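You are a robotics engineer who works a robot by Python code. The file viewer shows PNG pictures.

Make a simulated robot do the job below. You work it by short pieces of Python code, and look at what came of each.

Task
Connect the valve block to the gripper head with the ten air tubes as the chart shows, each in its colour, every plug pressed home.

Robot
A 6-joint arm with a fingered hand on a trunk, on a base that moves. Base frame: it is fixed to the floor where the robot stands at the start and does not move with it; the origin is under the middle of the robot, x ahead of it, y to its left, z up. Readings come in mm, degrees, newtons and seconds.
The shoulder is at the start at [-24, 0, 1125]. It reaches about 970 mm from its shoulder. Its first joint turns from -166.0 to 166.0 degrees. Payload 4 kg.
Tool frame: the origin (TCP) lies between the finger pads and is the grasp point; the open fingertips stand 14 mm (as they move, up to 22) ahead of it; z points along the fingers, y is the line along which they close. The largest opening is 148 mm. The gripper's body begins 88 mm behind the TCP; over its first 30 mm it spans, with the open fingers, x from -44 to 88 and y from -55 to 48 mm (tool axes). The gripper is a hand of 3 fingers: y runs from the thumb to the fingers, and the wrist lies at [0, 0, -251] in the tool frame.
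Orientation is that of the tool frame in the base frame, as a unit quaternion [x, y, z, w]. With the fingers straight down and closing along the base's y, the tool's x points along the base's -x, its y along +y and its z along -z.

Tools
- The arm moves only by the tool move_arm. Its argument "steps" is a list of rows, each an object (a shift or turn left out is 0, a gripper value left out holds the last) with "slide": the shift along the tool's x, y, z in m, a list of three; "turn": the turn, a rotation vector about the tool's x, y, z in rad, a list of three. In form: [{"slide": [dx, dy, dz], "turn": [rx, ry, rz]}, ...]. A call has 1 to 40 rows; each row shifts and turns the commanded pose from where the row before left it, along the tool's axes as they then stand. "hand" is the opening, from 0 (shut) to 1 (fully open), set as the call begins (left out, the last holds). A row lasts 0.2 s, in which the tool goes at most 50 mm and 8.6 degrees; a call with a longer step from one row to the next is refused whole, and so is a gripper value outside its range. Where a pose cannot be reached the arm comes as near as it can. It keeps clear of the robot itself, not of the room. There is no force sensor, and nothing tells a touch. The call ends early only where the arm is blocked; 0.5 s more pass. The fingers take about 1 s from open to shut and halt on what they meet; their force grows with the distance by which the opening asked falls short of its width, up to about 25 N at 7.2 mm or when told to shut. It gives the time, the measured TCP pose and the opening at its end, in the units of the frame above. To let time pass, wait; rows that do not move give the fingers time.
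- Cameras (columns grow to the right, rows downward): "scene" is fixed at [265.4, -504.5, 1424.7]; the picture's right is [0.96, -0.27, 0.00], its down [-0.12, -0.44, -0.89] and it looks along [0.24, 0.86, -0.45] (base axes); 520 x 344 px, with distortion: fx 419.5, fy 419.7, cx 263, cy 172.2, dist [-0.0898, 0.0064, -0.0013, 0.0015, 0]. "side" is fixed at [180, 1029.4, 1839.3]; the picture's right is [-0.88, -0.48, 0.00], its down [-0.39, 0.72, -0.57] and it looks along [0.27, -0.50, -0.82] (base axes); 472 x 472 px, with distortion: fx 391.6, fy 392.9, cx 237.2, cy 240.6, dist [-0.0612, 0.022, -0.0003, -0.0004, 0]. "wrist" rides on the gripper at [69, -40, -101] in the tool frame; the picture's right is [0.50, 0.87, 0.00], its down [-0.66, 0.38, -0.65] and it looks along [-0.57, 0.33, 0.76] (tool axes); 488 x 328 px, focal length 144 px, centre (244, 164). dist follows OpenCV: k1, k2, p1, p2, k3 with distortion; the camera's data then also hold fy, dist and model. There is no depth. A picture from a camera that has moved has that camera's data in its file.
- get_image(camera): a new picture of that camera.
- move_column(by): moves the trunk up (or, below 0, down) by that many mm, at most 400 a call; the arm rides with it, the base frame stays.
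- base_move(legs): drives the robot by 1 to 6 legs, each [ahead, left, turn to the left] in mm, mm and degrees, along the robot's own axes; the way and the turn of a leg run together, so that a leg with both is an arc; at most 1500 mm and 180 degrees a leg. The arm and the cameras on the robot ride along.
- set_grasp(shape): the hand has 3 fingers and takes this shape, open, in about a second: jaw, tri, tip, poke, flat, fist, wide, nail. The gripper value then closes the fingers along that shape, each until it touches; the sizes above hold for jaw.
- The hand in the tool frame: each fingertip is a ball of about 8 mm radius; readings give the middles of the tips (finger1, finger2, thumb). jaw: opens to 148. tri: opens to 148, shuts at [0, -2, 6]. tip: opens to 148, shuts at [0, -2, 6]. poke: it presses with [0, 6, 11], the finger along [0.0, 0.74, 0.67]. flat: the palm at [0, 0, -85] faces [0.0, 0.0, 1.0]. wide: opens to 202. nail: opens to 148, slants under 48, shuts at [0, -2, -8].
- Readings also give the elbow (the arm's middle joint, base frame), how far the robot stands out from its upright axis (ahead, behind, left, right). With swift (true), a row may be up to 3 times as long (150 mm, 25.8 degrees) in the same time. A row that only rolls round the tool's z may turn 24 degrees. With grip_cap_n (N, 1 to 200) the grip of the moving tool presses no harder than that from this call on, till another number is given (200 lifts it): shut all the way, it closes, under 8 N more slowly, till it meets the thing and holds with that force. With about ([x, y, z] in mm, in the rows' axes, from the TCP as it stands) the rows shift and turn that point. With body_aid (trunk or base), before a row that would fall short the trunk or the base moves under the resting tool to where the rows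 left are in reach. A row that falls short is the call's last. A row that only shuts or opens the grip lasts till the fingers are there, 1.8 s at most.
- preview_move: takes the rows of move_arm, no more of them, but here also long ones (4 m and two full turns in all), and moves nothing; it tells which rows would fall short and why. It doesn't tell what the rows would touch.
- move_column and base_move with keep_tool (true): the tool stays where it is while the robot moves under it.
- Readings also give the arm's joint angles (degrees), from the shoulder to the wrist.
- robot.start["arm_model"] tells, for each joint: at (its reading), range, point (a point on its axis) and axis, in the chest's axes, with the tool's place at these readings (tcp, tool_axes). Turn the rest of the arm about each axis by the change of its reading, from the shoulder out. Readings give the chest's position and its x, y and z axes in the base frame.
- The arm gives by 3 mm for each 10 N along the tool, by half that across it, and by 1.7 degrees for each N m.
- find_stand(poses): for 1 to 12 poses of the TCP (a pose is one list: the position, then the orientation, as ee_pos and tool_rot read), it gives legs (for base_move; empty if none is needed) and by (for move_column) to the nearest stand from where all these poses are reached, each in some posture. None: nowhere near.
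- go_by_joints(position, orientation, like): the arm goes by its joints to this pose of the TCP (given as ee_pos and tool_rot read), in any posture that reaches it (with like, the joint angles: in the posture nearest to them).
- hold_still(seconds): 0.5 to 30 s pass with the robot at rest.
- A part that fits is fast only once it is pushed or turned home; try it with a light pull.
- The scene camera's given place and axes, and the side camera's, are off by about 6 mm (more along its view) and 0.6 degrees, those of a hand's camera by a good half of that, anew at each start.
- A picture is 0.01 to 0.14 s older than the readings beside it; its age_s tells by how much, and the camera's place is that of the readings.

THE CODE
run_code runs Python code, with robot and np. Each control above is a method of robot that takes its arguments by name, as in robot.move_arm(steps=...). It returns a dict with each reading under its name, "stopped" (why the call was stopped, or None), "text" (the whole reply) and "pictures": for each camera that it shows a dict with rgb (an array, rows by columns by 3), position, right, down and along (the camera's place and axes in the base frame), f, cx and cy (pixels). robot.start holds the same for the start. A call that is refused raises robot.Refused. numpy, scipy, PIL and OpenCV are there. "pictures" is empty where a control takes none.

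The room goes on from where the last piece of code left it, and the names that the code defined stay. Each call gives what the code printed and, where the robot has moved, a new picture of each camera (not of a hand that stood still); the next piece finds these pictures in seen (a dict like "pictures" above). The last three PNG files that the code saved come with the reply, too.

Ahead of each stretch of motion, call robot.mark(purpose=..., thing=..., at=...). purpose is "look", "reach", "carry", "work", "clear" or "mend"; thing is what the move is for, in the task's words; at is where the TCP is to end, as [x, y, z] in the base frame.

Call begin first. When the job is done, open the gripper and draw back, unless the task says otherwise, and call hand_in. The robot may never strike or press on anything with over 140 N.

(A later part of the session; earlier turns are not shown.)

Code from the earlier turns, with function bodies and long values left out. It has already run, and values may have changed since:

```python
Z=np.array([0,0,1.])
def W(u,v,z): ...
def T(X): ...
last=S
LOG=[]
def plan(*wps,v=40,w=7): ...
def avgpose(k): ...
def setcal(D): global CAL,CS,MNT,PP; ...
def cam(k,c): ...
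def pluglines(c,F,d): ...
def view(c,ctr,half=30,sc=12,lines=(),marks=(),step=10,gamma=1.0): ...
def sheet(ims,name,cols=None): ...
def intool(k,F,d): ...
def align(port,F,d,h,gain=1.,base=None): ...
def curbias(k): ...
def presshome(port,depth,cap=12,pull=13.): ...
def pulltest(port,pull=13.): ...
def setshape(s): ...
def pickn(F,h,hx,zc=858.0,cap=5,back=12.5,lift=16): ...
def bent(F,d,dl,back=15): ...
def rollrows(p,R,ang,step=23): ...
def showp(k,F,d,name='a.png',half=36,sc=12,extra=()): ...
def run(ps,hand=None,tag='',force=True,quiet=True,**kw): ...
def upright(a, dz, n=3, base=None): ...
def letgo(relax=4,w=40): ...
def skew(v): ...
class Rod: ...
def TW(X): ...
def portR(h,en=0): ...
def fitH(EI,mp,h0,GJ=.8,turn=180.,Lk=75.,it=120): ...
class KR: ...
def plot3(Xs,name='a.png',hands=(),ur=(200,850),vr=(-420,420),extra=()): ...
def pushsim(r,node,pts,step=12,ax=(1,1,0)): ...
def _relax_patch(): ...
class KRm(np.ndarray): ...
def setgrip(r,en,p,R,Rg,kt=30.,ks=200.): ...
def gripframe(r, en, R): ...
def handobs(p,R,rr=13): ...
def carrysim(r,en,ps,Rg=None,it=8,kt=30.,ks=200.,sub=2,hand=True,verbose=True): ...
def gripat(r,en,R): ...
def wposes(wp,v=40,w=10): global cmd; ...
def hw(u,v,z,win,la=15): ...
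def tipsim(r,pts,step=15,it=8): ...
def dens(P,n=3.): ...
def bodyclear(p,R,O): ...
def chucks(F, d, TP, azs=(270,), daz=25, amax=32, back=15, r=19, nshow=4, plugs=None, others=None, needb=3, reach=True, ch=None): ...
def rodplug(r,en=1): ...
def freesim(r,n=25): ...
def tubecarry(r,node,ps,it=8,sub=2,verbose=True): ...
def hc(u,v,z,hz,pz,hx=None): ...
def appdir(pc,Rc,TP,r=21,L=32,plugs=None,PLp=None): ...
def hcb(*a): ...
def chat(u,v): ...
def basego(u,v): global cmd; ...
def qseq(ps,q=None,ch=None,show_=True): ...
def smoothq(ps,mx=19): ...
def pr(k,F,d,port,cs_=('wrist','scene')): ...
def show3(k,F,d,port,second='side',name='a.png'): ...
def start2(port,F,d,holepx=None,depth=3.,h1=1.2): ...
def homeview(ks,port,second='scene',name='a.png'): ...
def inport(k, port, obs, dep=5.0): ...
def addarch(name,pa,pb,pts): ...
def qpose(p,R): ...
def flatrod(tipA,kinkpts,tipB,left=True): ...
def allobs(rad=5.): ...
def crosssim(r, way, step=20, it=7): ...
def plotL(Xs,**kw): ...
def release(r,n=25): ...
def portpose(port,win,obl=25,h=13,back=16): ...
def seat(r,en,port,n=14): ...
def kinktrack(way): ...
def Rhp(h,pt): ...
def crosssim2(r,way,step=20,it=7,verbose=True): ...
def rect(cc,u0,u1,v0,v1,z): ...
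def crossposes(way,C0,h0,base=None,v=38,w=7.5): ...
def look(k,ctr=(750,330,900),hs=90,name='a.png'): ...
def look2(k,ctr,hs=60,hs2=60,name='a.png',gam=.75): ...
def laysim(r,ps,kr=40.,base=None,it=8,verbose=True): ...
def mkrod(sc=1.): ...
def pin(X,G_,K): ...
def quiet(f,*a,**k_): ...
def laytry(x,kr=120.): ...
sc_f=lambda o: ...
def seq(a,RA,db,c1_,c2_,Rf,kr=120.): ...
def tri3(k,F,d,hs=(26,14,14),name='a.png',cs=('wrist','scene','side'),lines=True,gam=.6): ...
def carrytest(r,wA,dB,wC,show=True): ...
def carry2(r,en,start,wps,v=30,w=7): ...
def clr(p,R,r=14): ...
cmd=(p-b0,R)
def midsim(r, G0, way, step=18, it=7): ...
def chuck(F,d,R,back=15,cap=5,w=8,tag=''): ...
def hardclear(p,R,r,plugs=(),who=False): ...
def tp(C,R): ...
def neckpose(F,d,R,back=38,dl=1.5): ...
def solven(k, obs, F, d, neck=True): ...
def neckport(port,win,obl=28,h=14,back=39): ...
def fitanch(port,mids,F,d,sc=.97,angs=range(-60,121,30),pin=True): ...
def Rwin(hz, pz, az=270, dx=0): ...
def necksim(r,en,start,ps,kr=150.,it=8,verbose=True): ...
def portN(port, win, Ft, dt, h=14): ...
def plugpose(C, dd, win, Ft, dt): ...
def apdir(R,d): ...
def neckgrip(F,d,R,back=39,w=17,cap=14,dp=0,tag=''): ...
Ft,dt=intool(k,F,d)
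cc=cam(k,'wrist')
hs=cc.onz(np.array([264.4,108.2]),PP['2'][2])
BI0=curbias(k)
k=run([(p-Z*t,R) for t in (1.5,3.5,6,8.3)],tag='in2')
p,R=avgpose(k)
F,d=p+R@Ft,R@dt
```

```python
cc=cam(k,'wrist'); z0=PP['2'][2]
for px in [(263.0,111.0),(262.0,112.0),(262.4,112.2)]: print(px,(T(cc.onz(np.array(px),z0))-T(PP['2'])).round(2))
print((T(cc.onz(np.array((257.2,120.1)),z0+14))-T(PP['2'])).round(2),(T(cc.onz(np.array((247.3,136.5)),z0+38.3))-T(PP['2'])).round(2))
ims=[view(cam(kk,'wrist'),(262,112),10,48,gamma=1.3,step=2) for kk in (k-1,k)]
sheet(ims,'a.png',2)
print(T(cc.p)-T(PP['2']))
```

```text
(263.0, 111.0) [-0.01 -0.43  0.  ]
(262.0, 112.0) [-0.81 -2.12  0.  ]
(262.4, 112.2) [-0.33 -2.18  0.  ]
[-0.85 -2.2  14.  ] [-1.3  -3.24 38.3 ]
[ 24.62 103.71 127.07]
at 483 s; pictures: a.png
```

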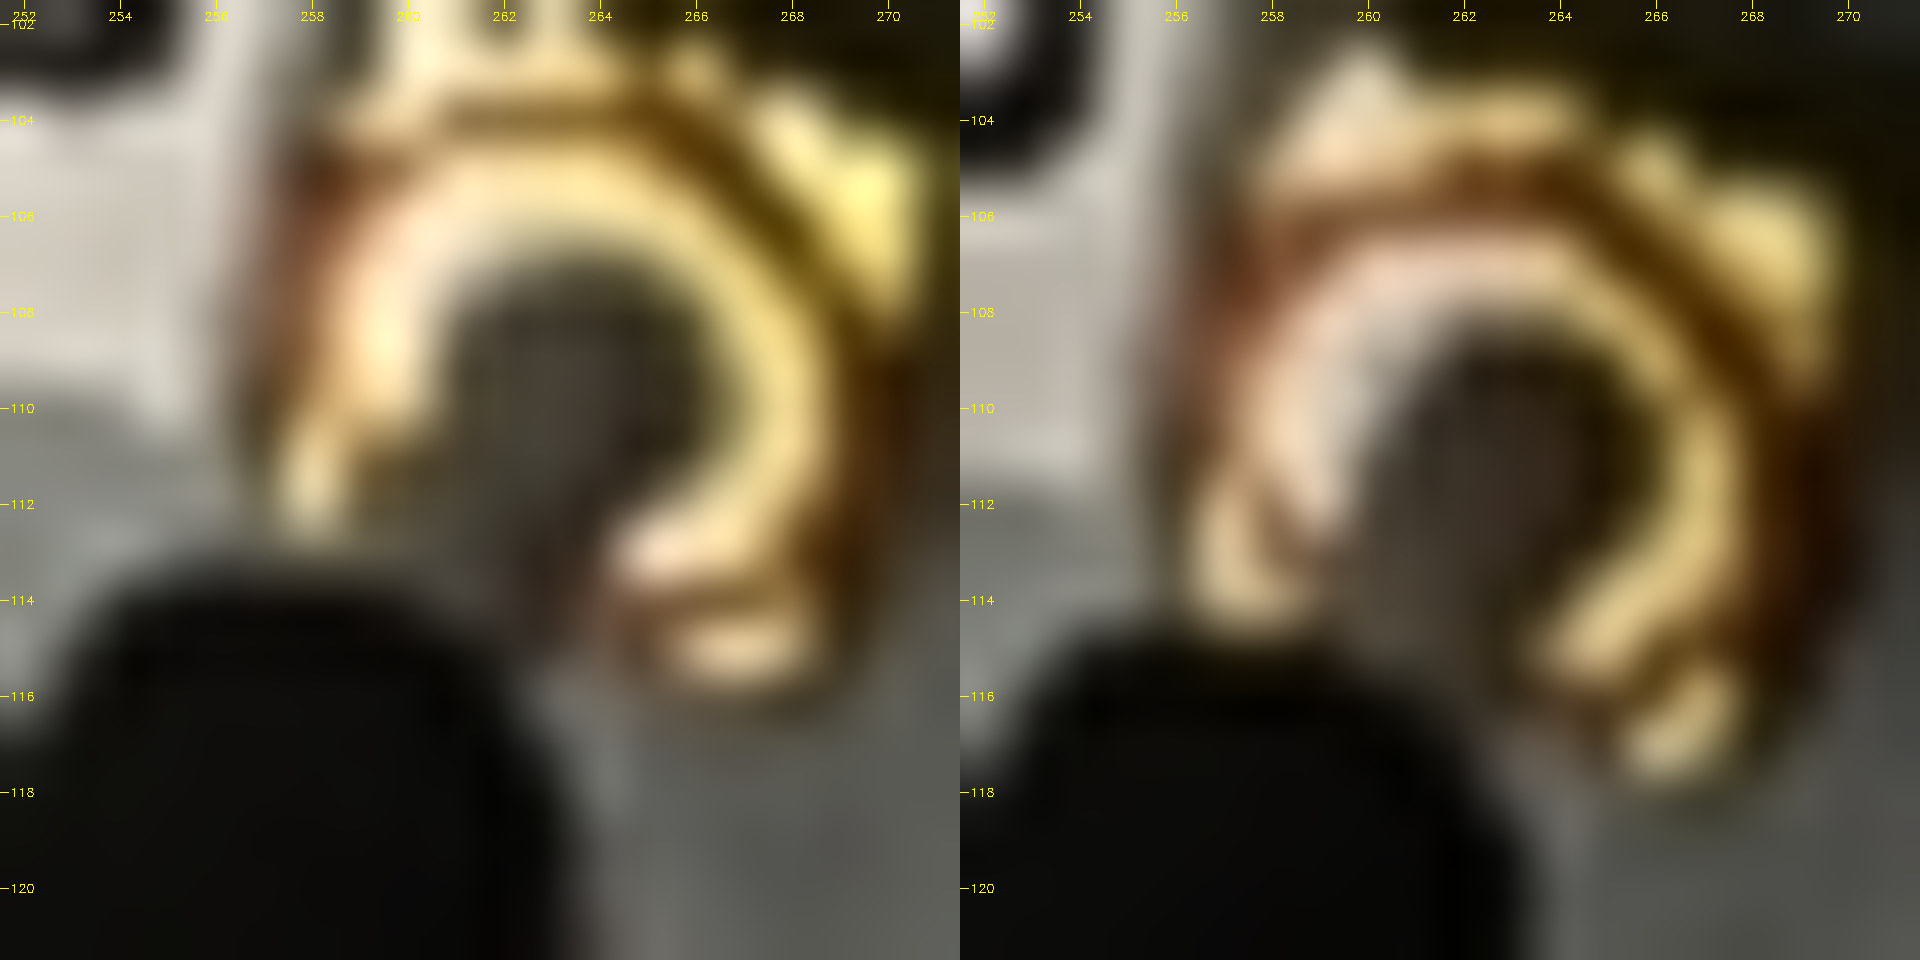

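```python
robot.mark(purpose='mend',thing='slide the plug tip from the rim into port 2',at=[float(x) for x in cmd[0]])
p,R=cmd
k=run([(p+Z*3.2,R),(p+Z*3.2+W(.4,1.2,0),R)],tag='slide2'); print('give',T(curbias(k)-BI0).round(1))
p,R=avgpose(k); F,d=p+R@Ft,R@dt; print(T(F+14*d)-T(PP['2']))
ims=[view(cam(kk,'wrist'),(260,116),14,34,gamma=1.1,step=2) for kk in (k-2,k)]
sheet(ims,'a.png',2)
```

```text
t=483.7 stop: None TCP(uvz) [ 741.79  202.48 1014.7 ] err(uvz) [ 3.81 -0.16 -4.34] rot [-0.03 -0.04  0.01] w 0.1 [[3.1, 2.8, 6.1], [-7.4, 6.0, 8.3], [0.3, -8.7, 7.1]] q [ -5.  54.  40. -18. 102.  26.]
give [-0.6 -1.4  0.7]
[-0.09 -0.81 -1.  ]
at 484 s; pictures: scene, wrist, side, a.png
```

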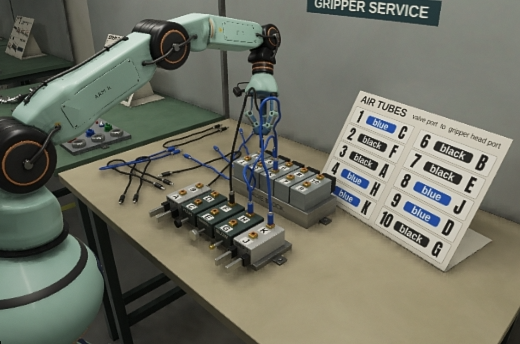

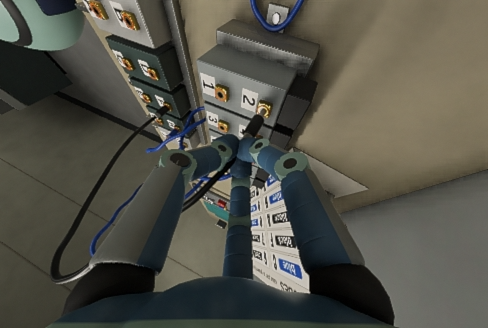

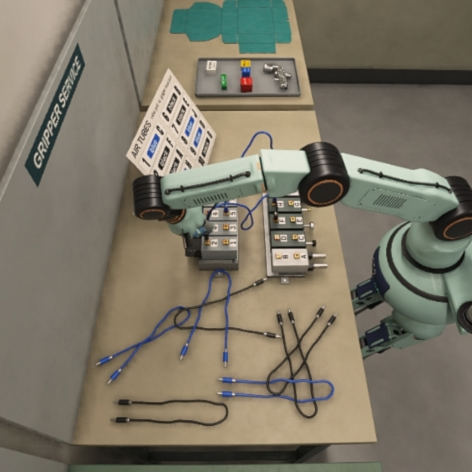

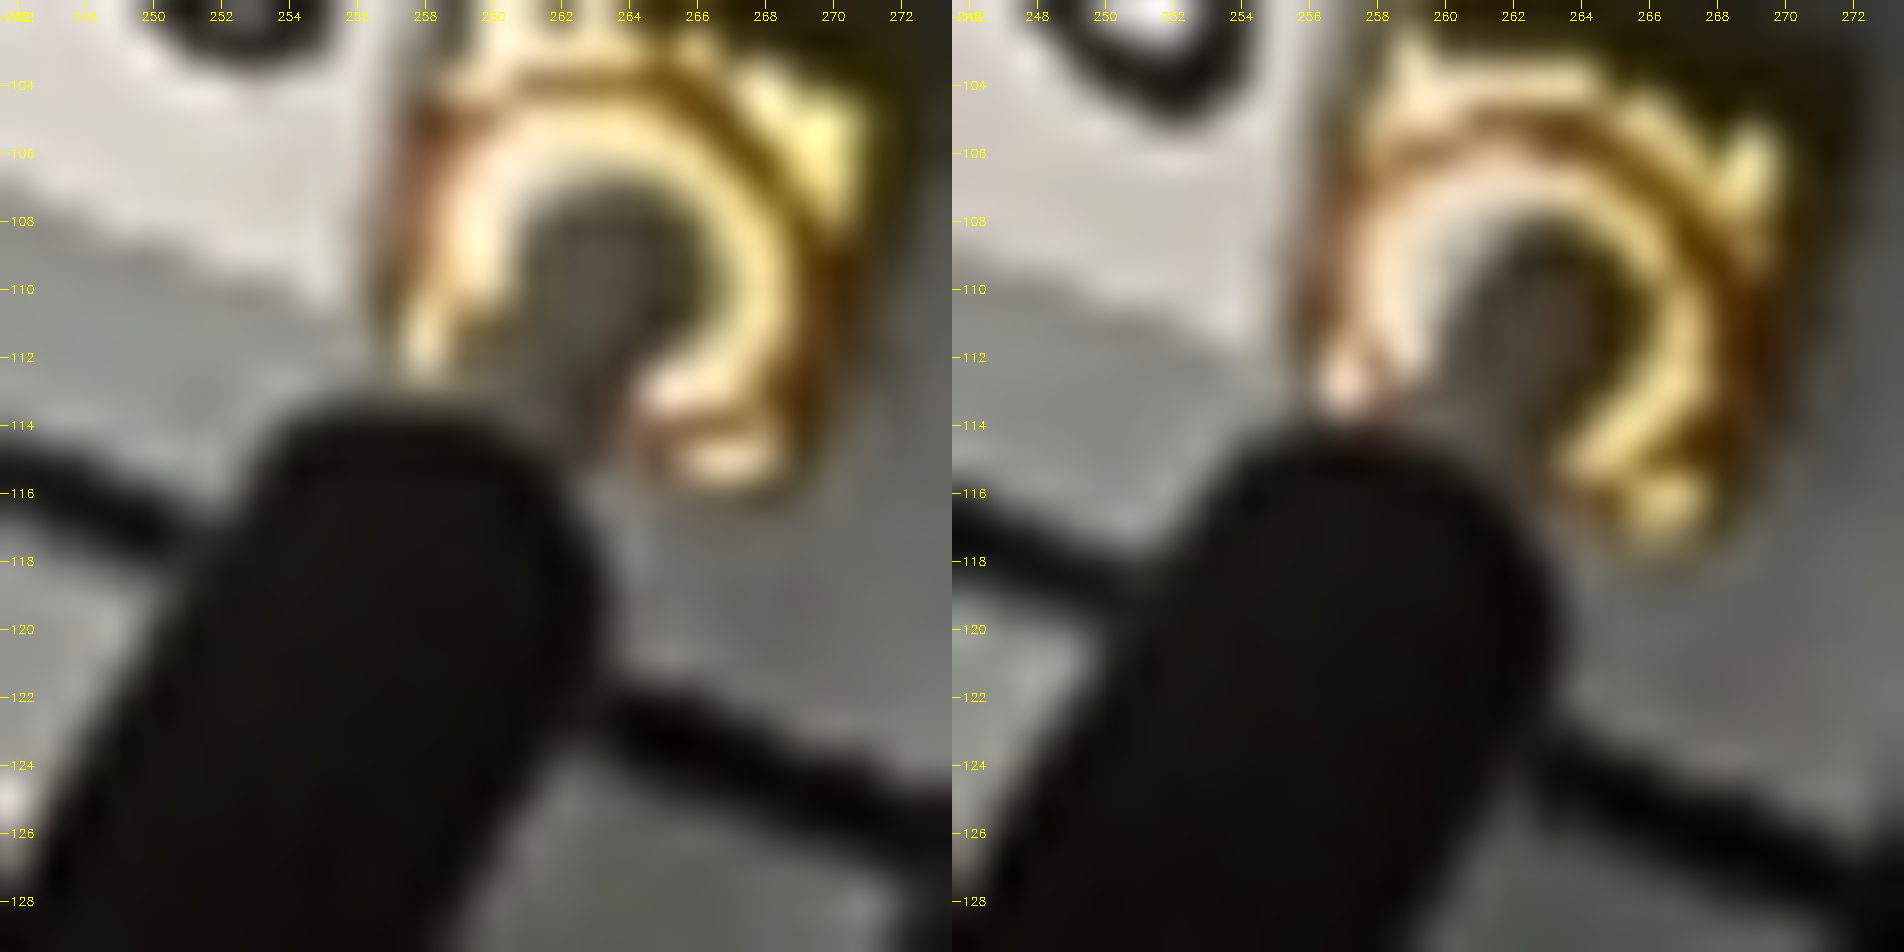

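```python
cc=cam(k,'wrist')
print((T(cc.onz(np.array((257.6,119.8)),z0+14))-T(PP['2'])).round(2),(T(cc.onz(np.array((263.0,111.1)),z0))-T(PP['2'])).round(2))
robot.mark(purpose='work',thing='press the black plug into port 2',at=[float(x) for x in cmd[0]-Z*20])
p,R=cmd
k=run([(p+W(.1,.3,-1.5),R),(p+W(.1,.3,-3.5),R)],tag='in2b'); print('give',T(curbias(k)-BI0).round(1))
p,R=avgpose(k); F,d=p+R@Ft,R@dt; print(T(F+14*d)-T(PP['2']))
ims=[view(cam(kk,'wrist'),(260,116),14,34,gamma=1.1,step=2) for kk in (k-1,k)]
sheet(ims,'a.png',2)
```

```text
[ 0.12 -1.16 14.  ] [ 0.64 -0.06  0.  ]
t=484.5 stop: None TCP(uvz) [ 743.73  203.69 1012.7 ] err(uvz) [ 5.65  0.74 -2.84] rot [-0.03 -0.04  0.01] w 0.1 [[3.1, 2.8, 6.1], [-7.4, 6.0, 8.3], [0.0, -6.9, 7.4]] q [ -5.  55.  40. -18. 102.  26.]
give [ 0.6 -0.4  2. ]
[ 1.2   0.42 -3.27]
at 484 s; pictures: scene, wrist, side, a.png
```

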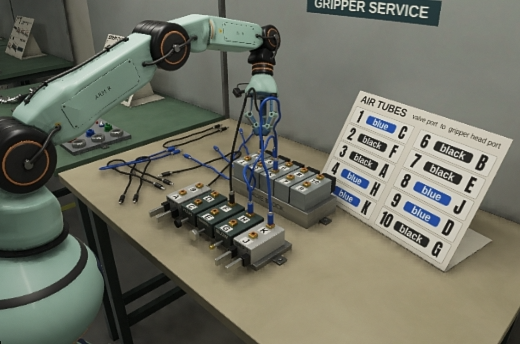

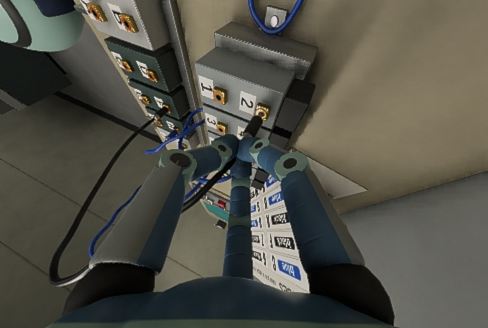

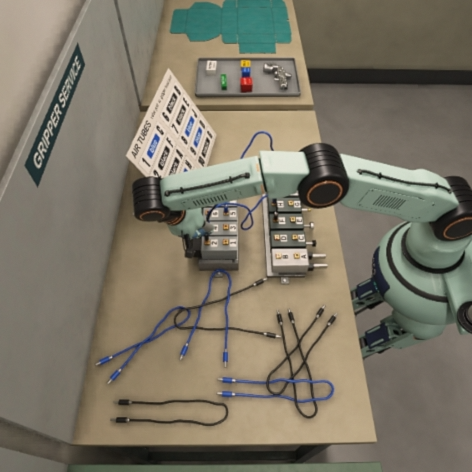

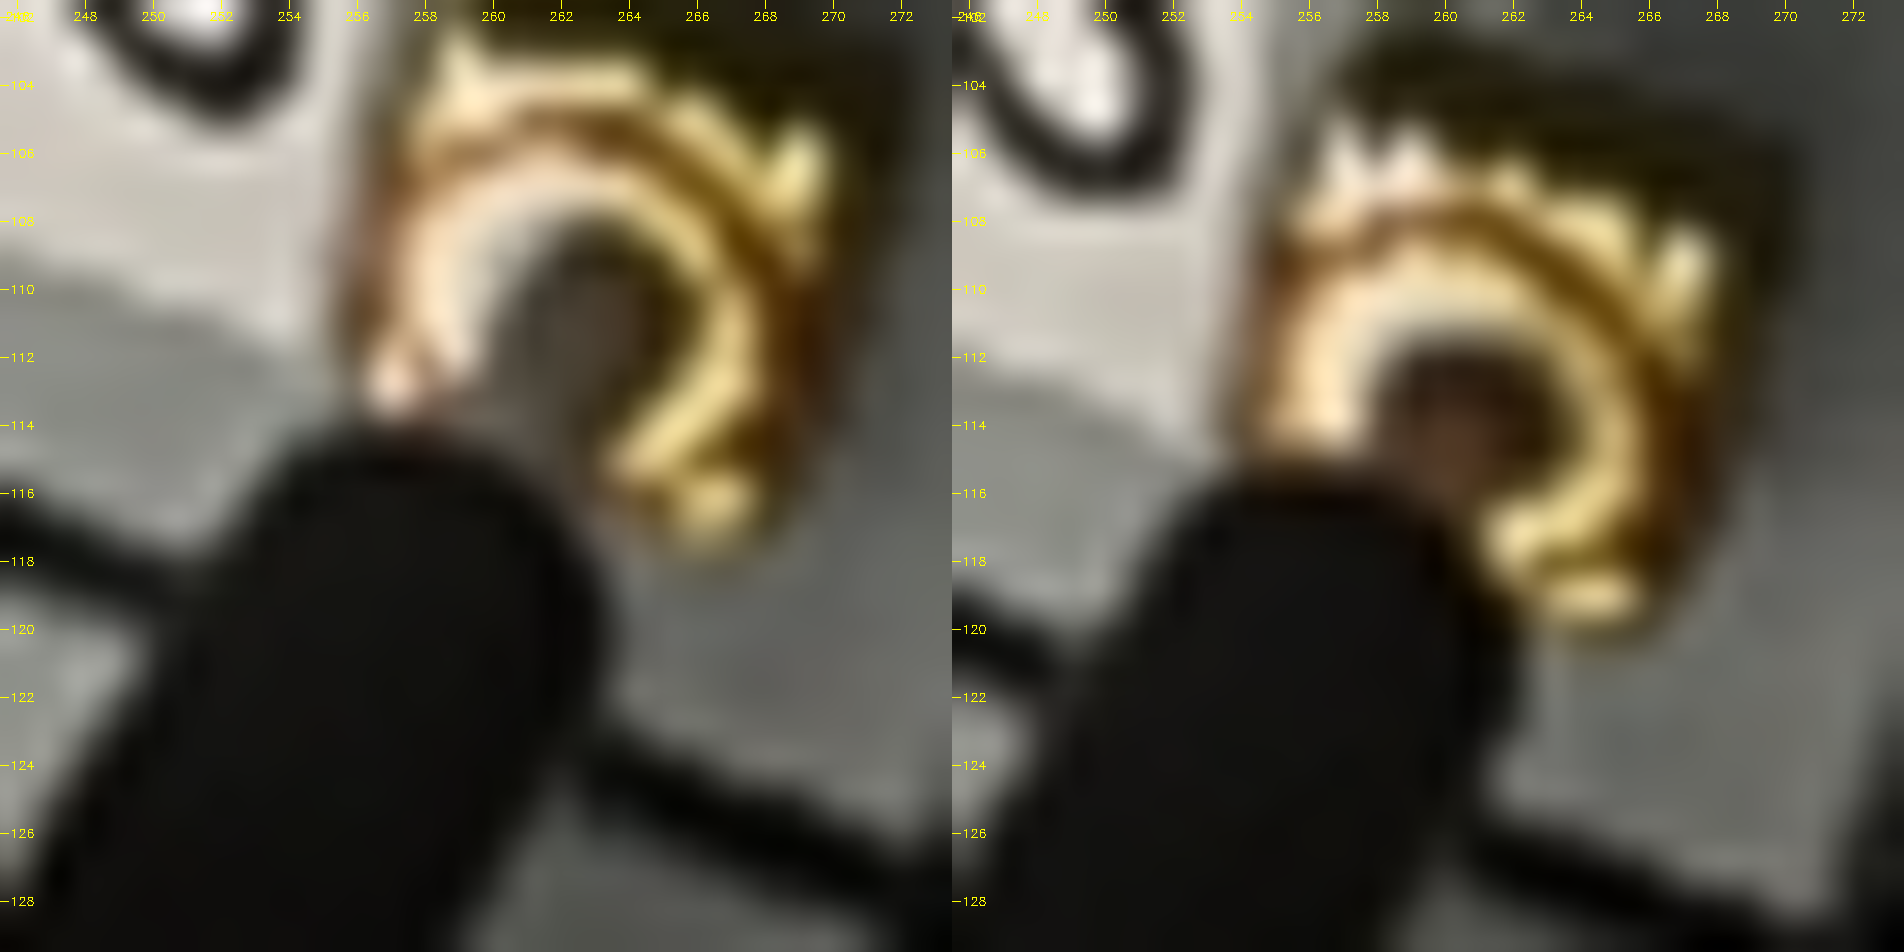

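```python
p,R=cmd
k=run([(p,R)]+[(p-Z*t+W(-.5,0,0),R) for t in (2,4.5,7,9)],tag='in2c',grip_cap_n=18); print('give',T(curbias(k)-BI0).round(1))
homeview([k-1,k],'2','side')
```

```text
t=485.6 stop: None TCP(uvz) [ 742.21  203.85 1005.5 ] err(uvz) [ 4.63  0.9  -1.04] rot [-0.03 -0.04  0.01] w 0.1 [[3.1, 2.8, 6.1], [-7.2, 4.6, 8.5], [-0.5, -7.8, 6.9]] q [ -5.  55.  41. -18. 100.  26.]
give [-0.3  0.   4.2]
at 486 s; pictures: scene, wrist, side, a.png
```

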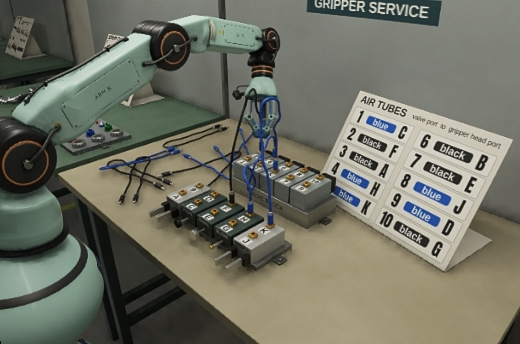

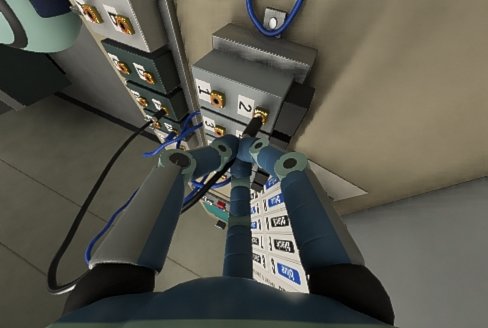

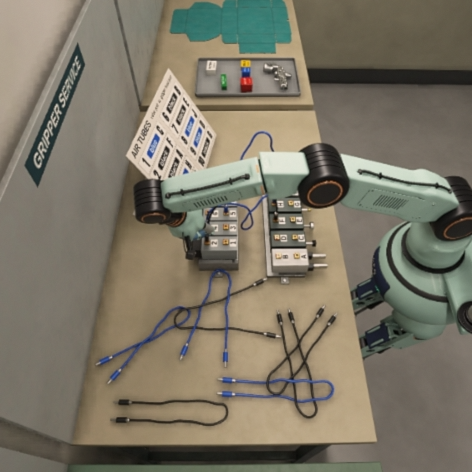

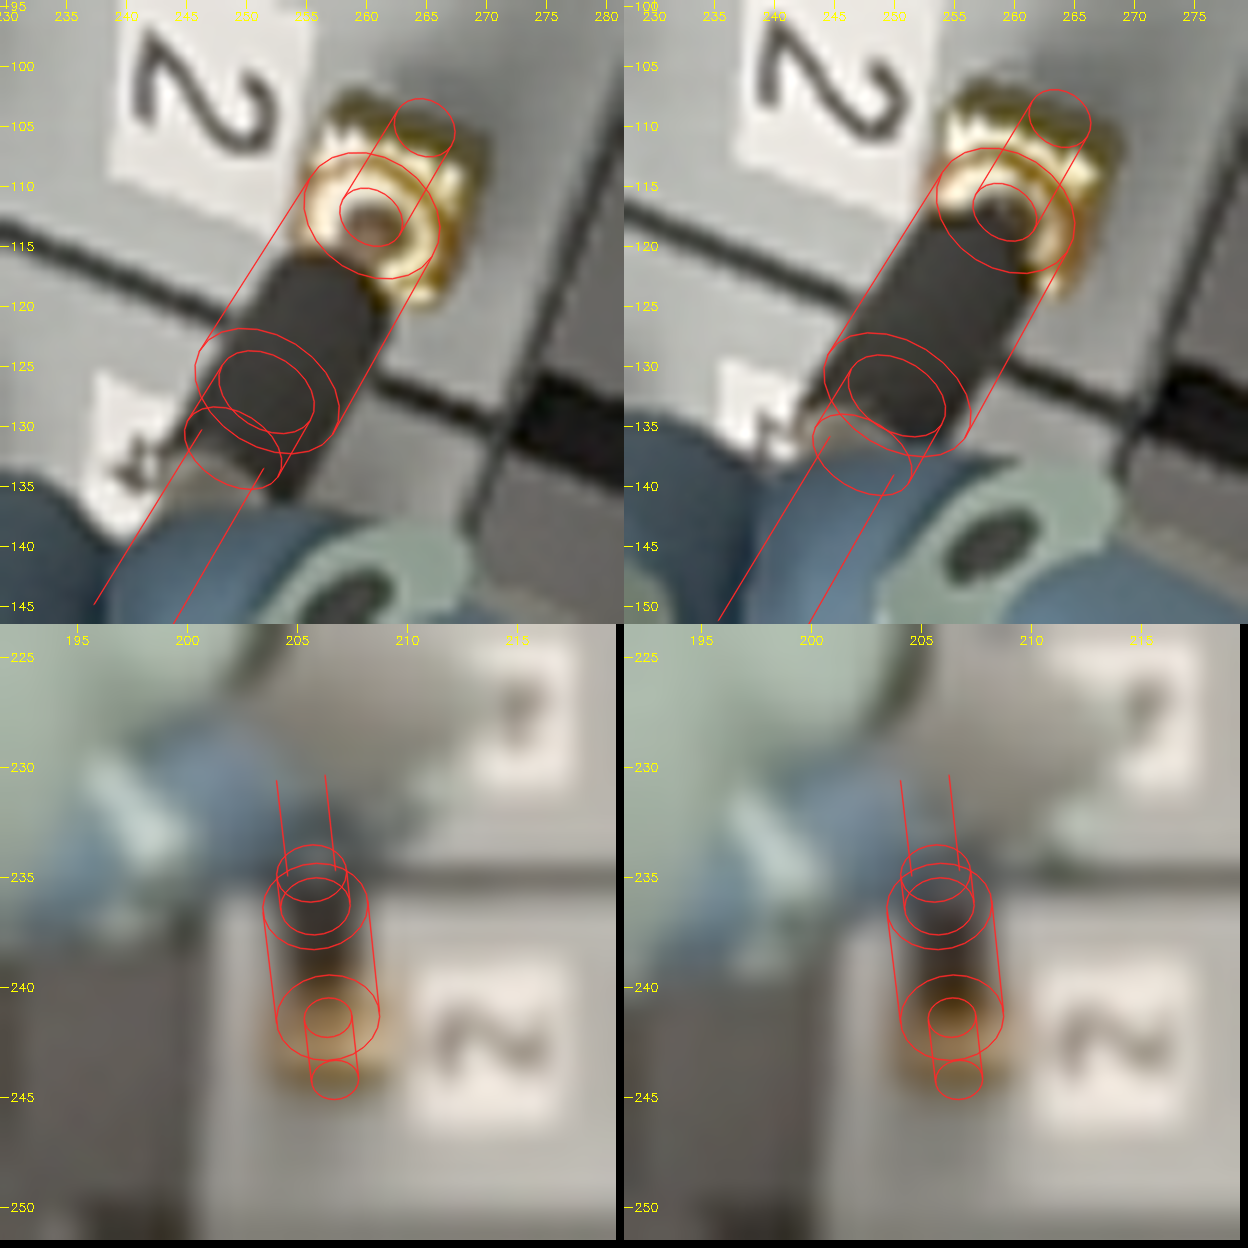

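```python
k=presshome('2',10.5,cap=18); print(last['fingertips'])
homeview([k-1,k],'2','side')
```

```text
t=486.9 stop: None TCP(uvz) [742.63 205.   998.3 ] err(uvz) [5.05 2.05 2.26] rot [-0.27 -0.12 -0.01] w 0.1 [[3.1, 2.8, 6.1], [-7.2, 4.6, 8.5], [-0.2, -7.9, 6.6]] q [ -5.  55.  41. -18. 100.  26.]
press give [-0.2  0.2  7.1]
[[3.1, 2.8, 6.1], [-7.2, 4.6, 8.5], [-0.2, -7.9, 6.6]]
at 487 s; pictures: scene, wrist, side, a.png
```

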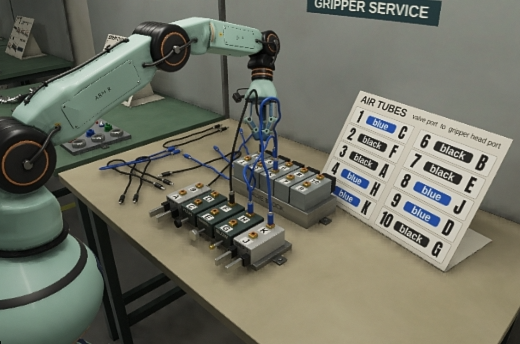

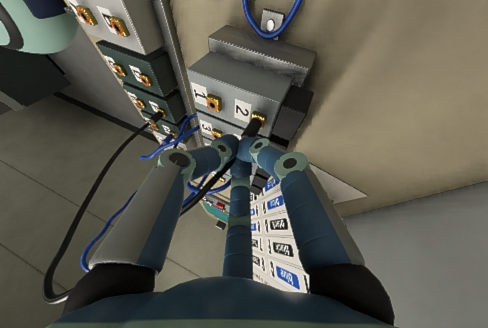

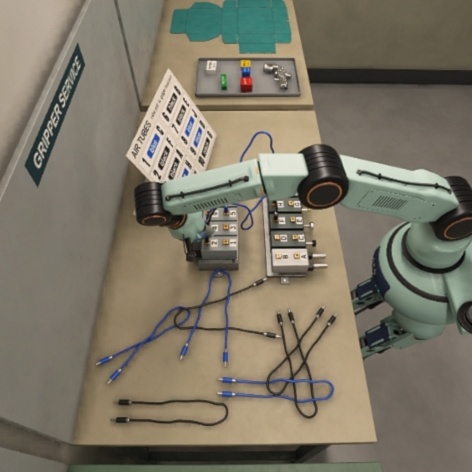

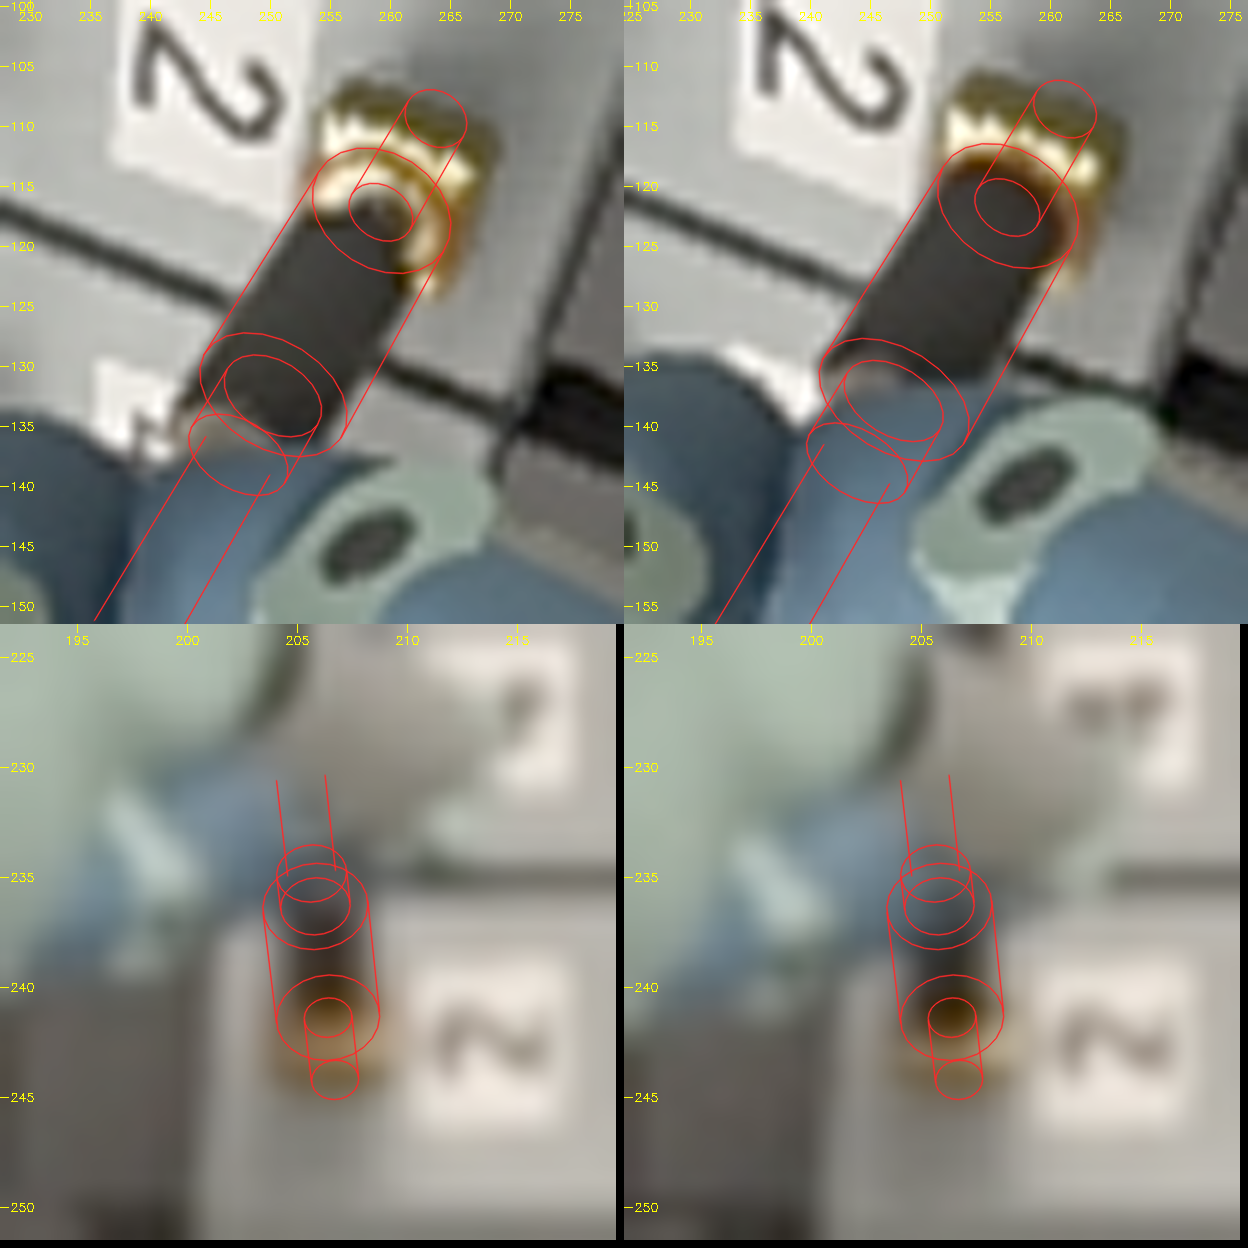

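```python
kF=[i for i,l in enumerate(LOG) if l['tag']=='pressF'][-1]
ims=[]
for kk,pt in ((kF,'F'),(k,'2')):
    cc=cam(kk,'wrist'); ims.append(view(cc,cc.proj(PP[pt]+Z*3),14,34,pluglines(cc,PP[pt],-Z),gamma=.6,step=2))
sheet(ims,'a.png',2)
```

```text
at 487 s; pictures: a.png
```

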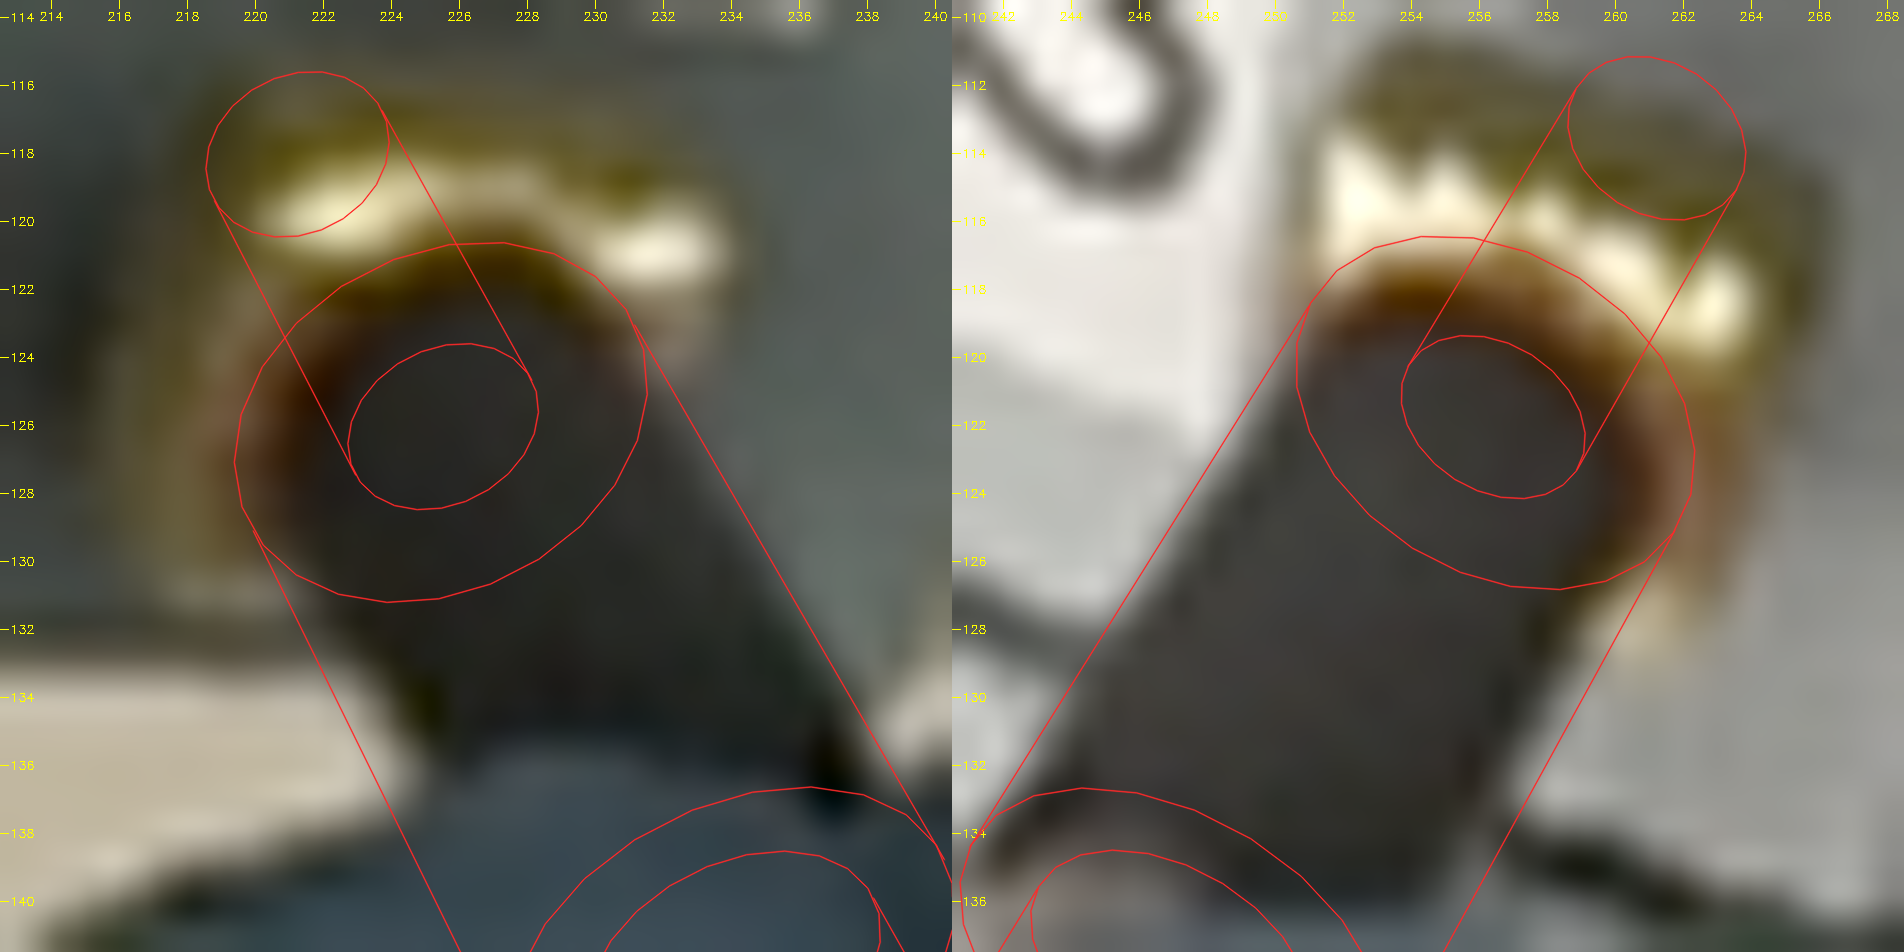

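```python
k1=k
k=pulltest('2',14.5); print(last['fingertips'])
ims=[]
for kk in (k1,k):
    cc=cam(kk,'wrist'); ims.append(view(cc,cc.proj(PP['2']+Z*8),20,24,pluglines(cc,PP['2'],-Z),gamma=.6,step=2))
sheet(ims,'a.png',2)
```

```text
t=487.9 stop: None TCP(uvz) [ 743.04  204.31 1003.9 ] err(uvz) [ 5.46  1.36 -6.64] rot [ 0.11  0.14 -0.13] w 0.1 [[3.1, 2.8, 6.1], [-6.8, 6.1, 7.9], [0.2, -6.7, 8.2]] q [ -5.  55.  41. -18. 100.  26.]
pull give [ 0.7 -0.2 -1.3]
[[3.1, 2.8, 6.1], [-6.8, 6.1, 7.9], [0.2, -6.7, 8.2]]
at 488 s; pictures: scene, wrist, side, a.png
```

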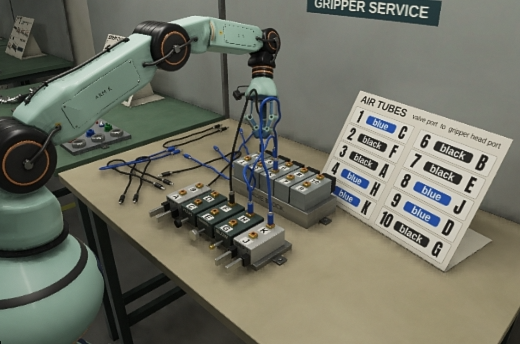

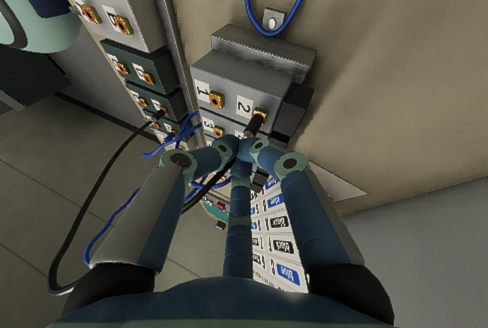

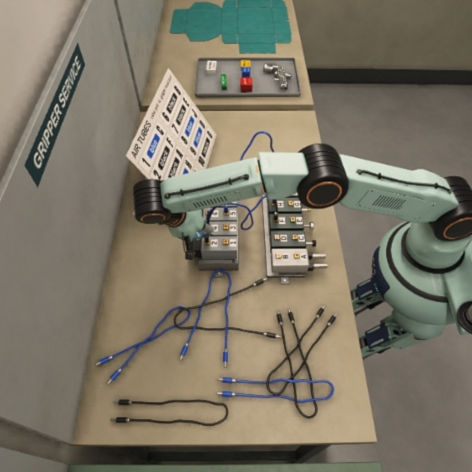

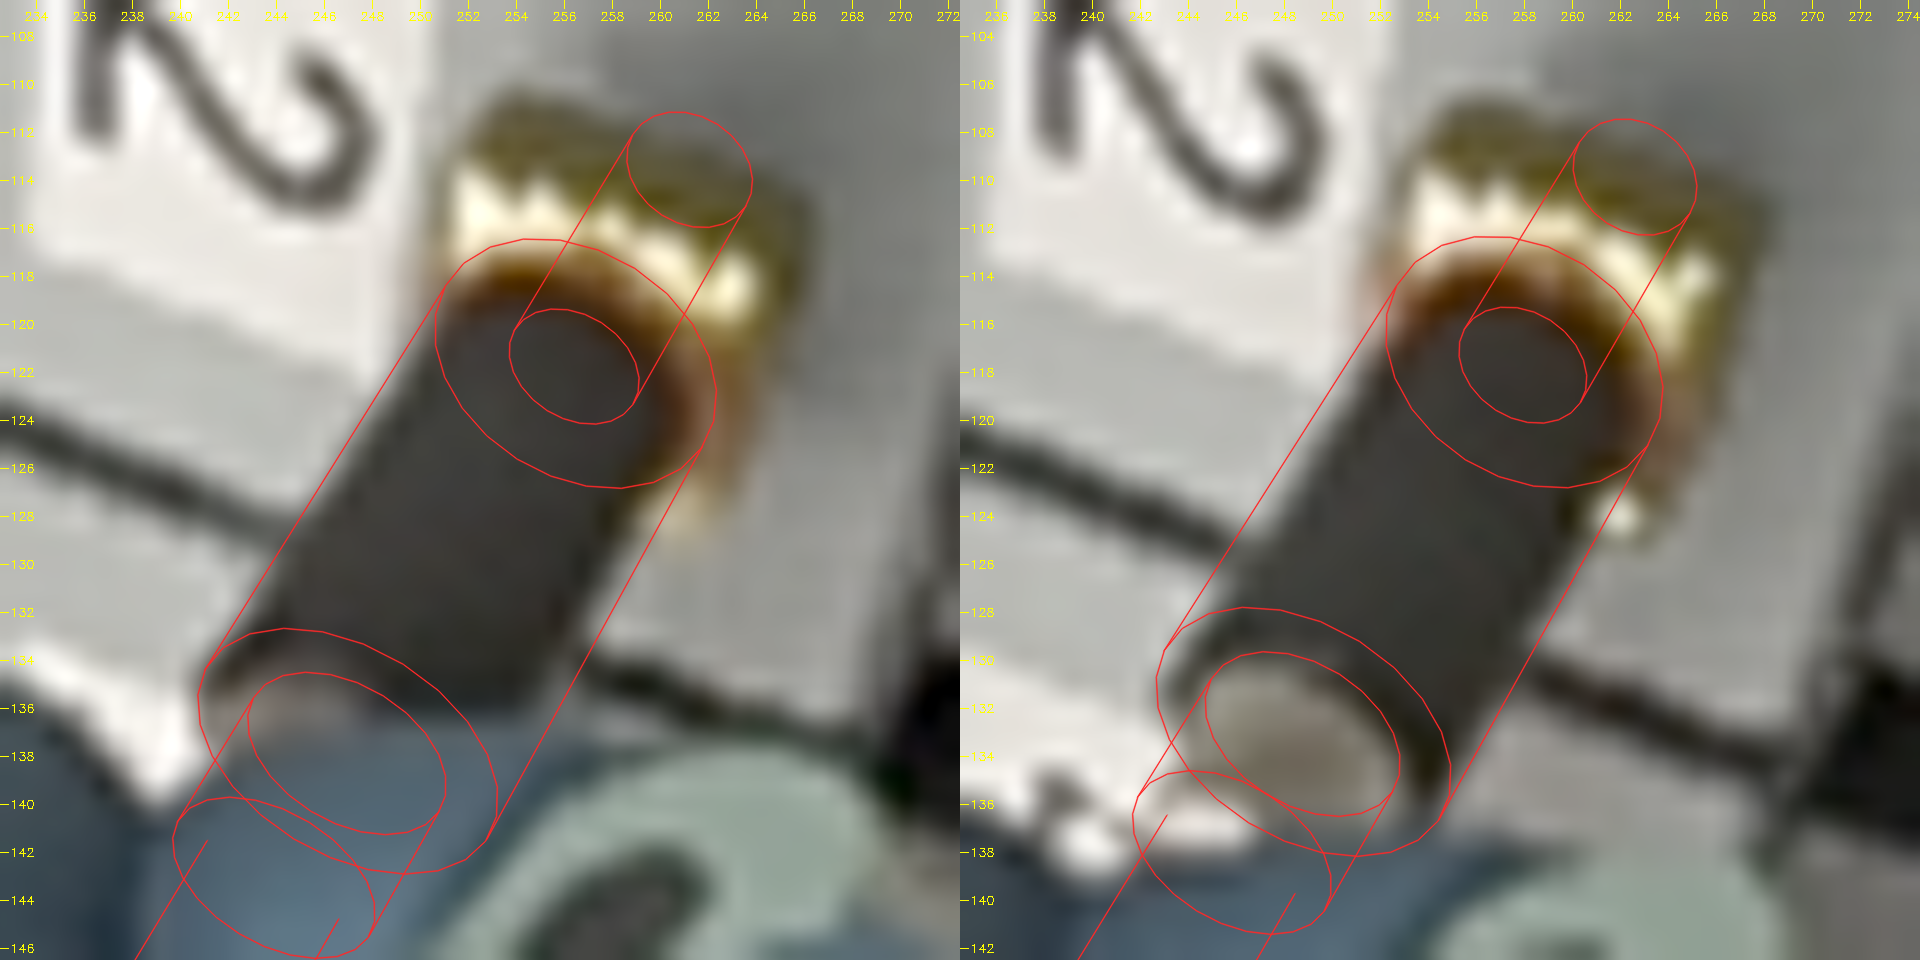

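```python
p,R=cmd
k=run([(p+Z*2,R),(p+Z*4.5,R)],tag='pull2b'); print('give',T(curbias(k)-BI0).round(1))
ims=[]
for kk in (k-1,k):
    cc=cam(kk,'wrist'); ims.append(view(cc,cc.proj(PP['2']+Z*8),20,24,pluglines(cc,PP['2'],-Z),gamma=.6,step=2))
sheet(ims,'a.png',2)
```

```text
t=488.5 stop: None TCP(uvz) [ 743.41  202.72 1007.  ] err(uvz) [ 5.83 -0.23 -8.04] rot [ 0.15  0.01 -0.2 ] w 0.1 [[3.1, 2.8, 6.1], [-6.8, 6.1, 7.9], [0.2, -6.7, 8.2]] q [ -5.  55.  41. -18. 101.  26.]
give [ 1.1 -1.2 -2.5]
at 489 s; pictures: scene, wrist, side, a.png
```

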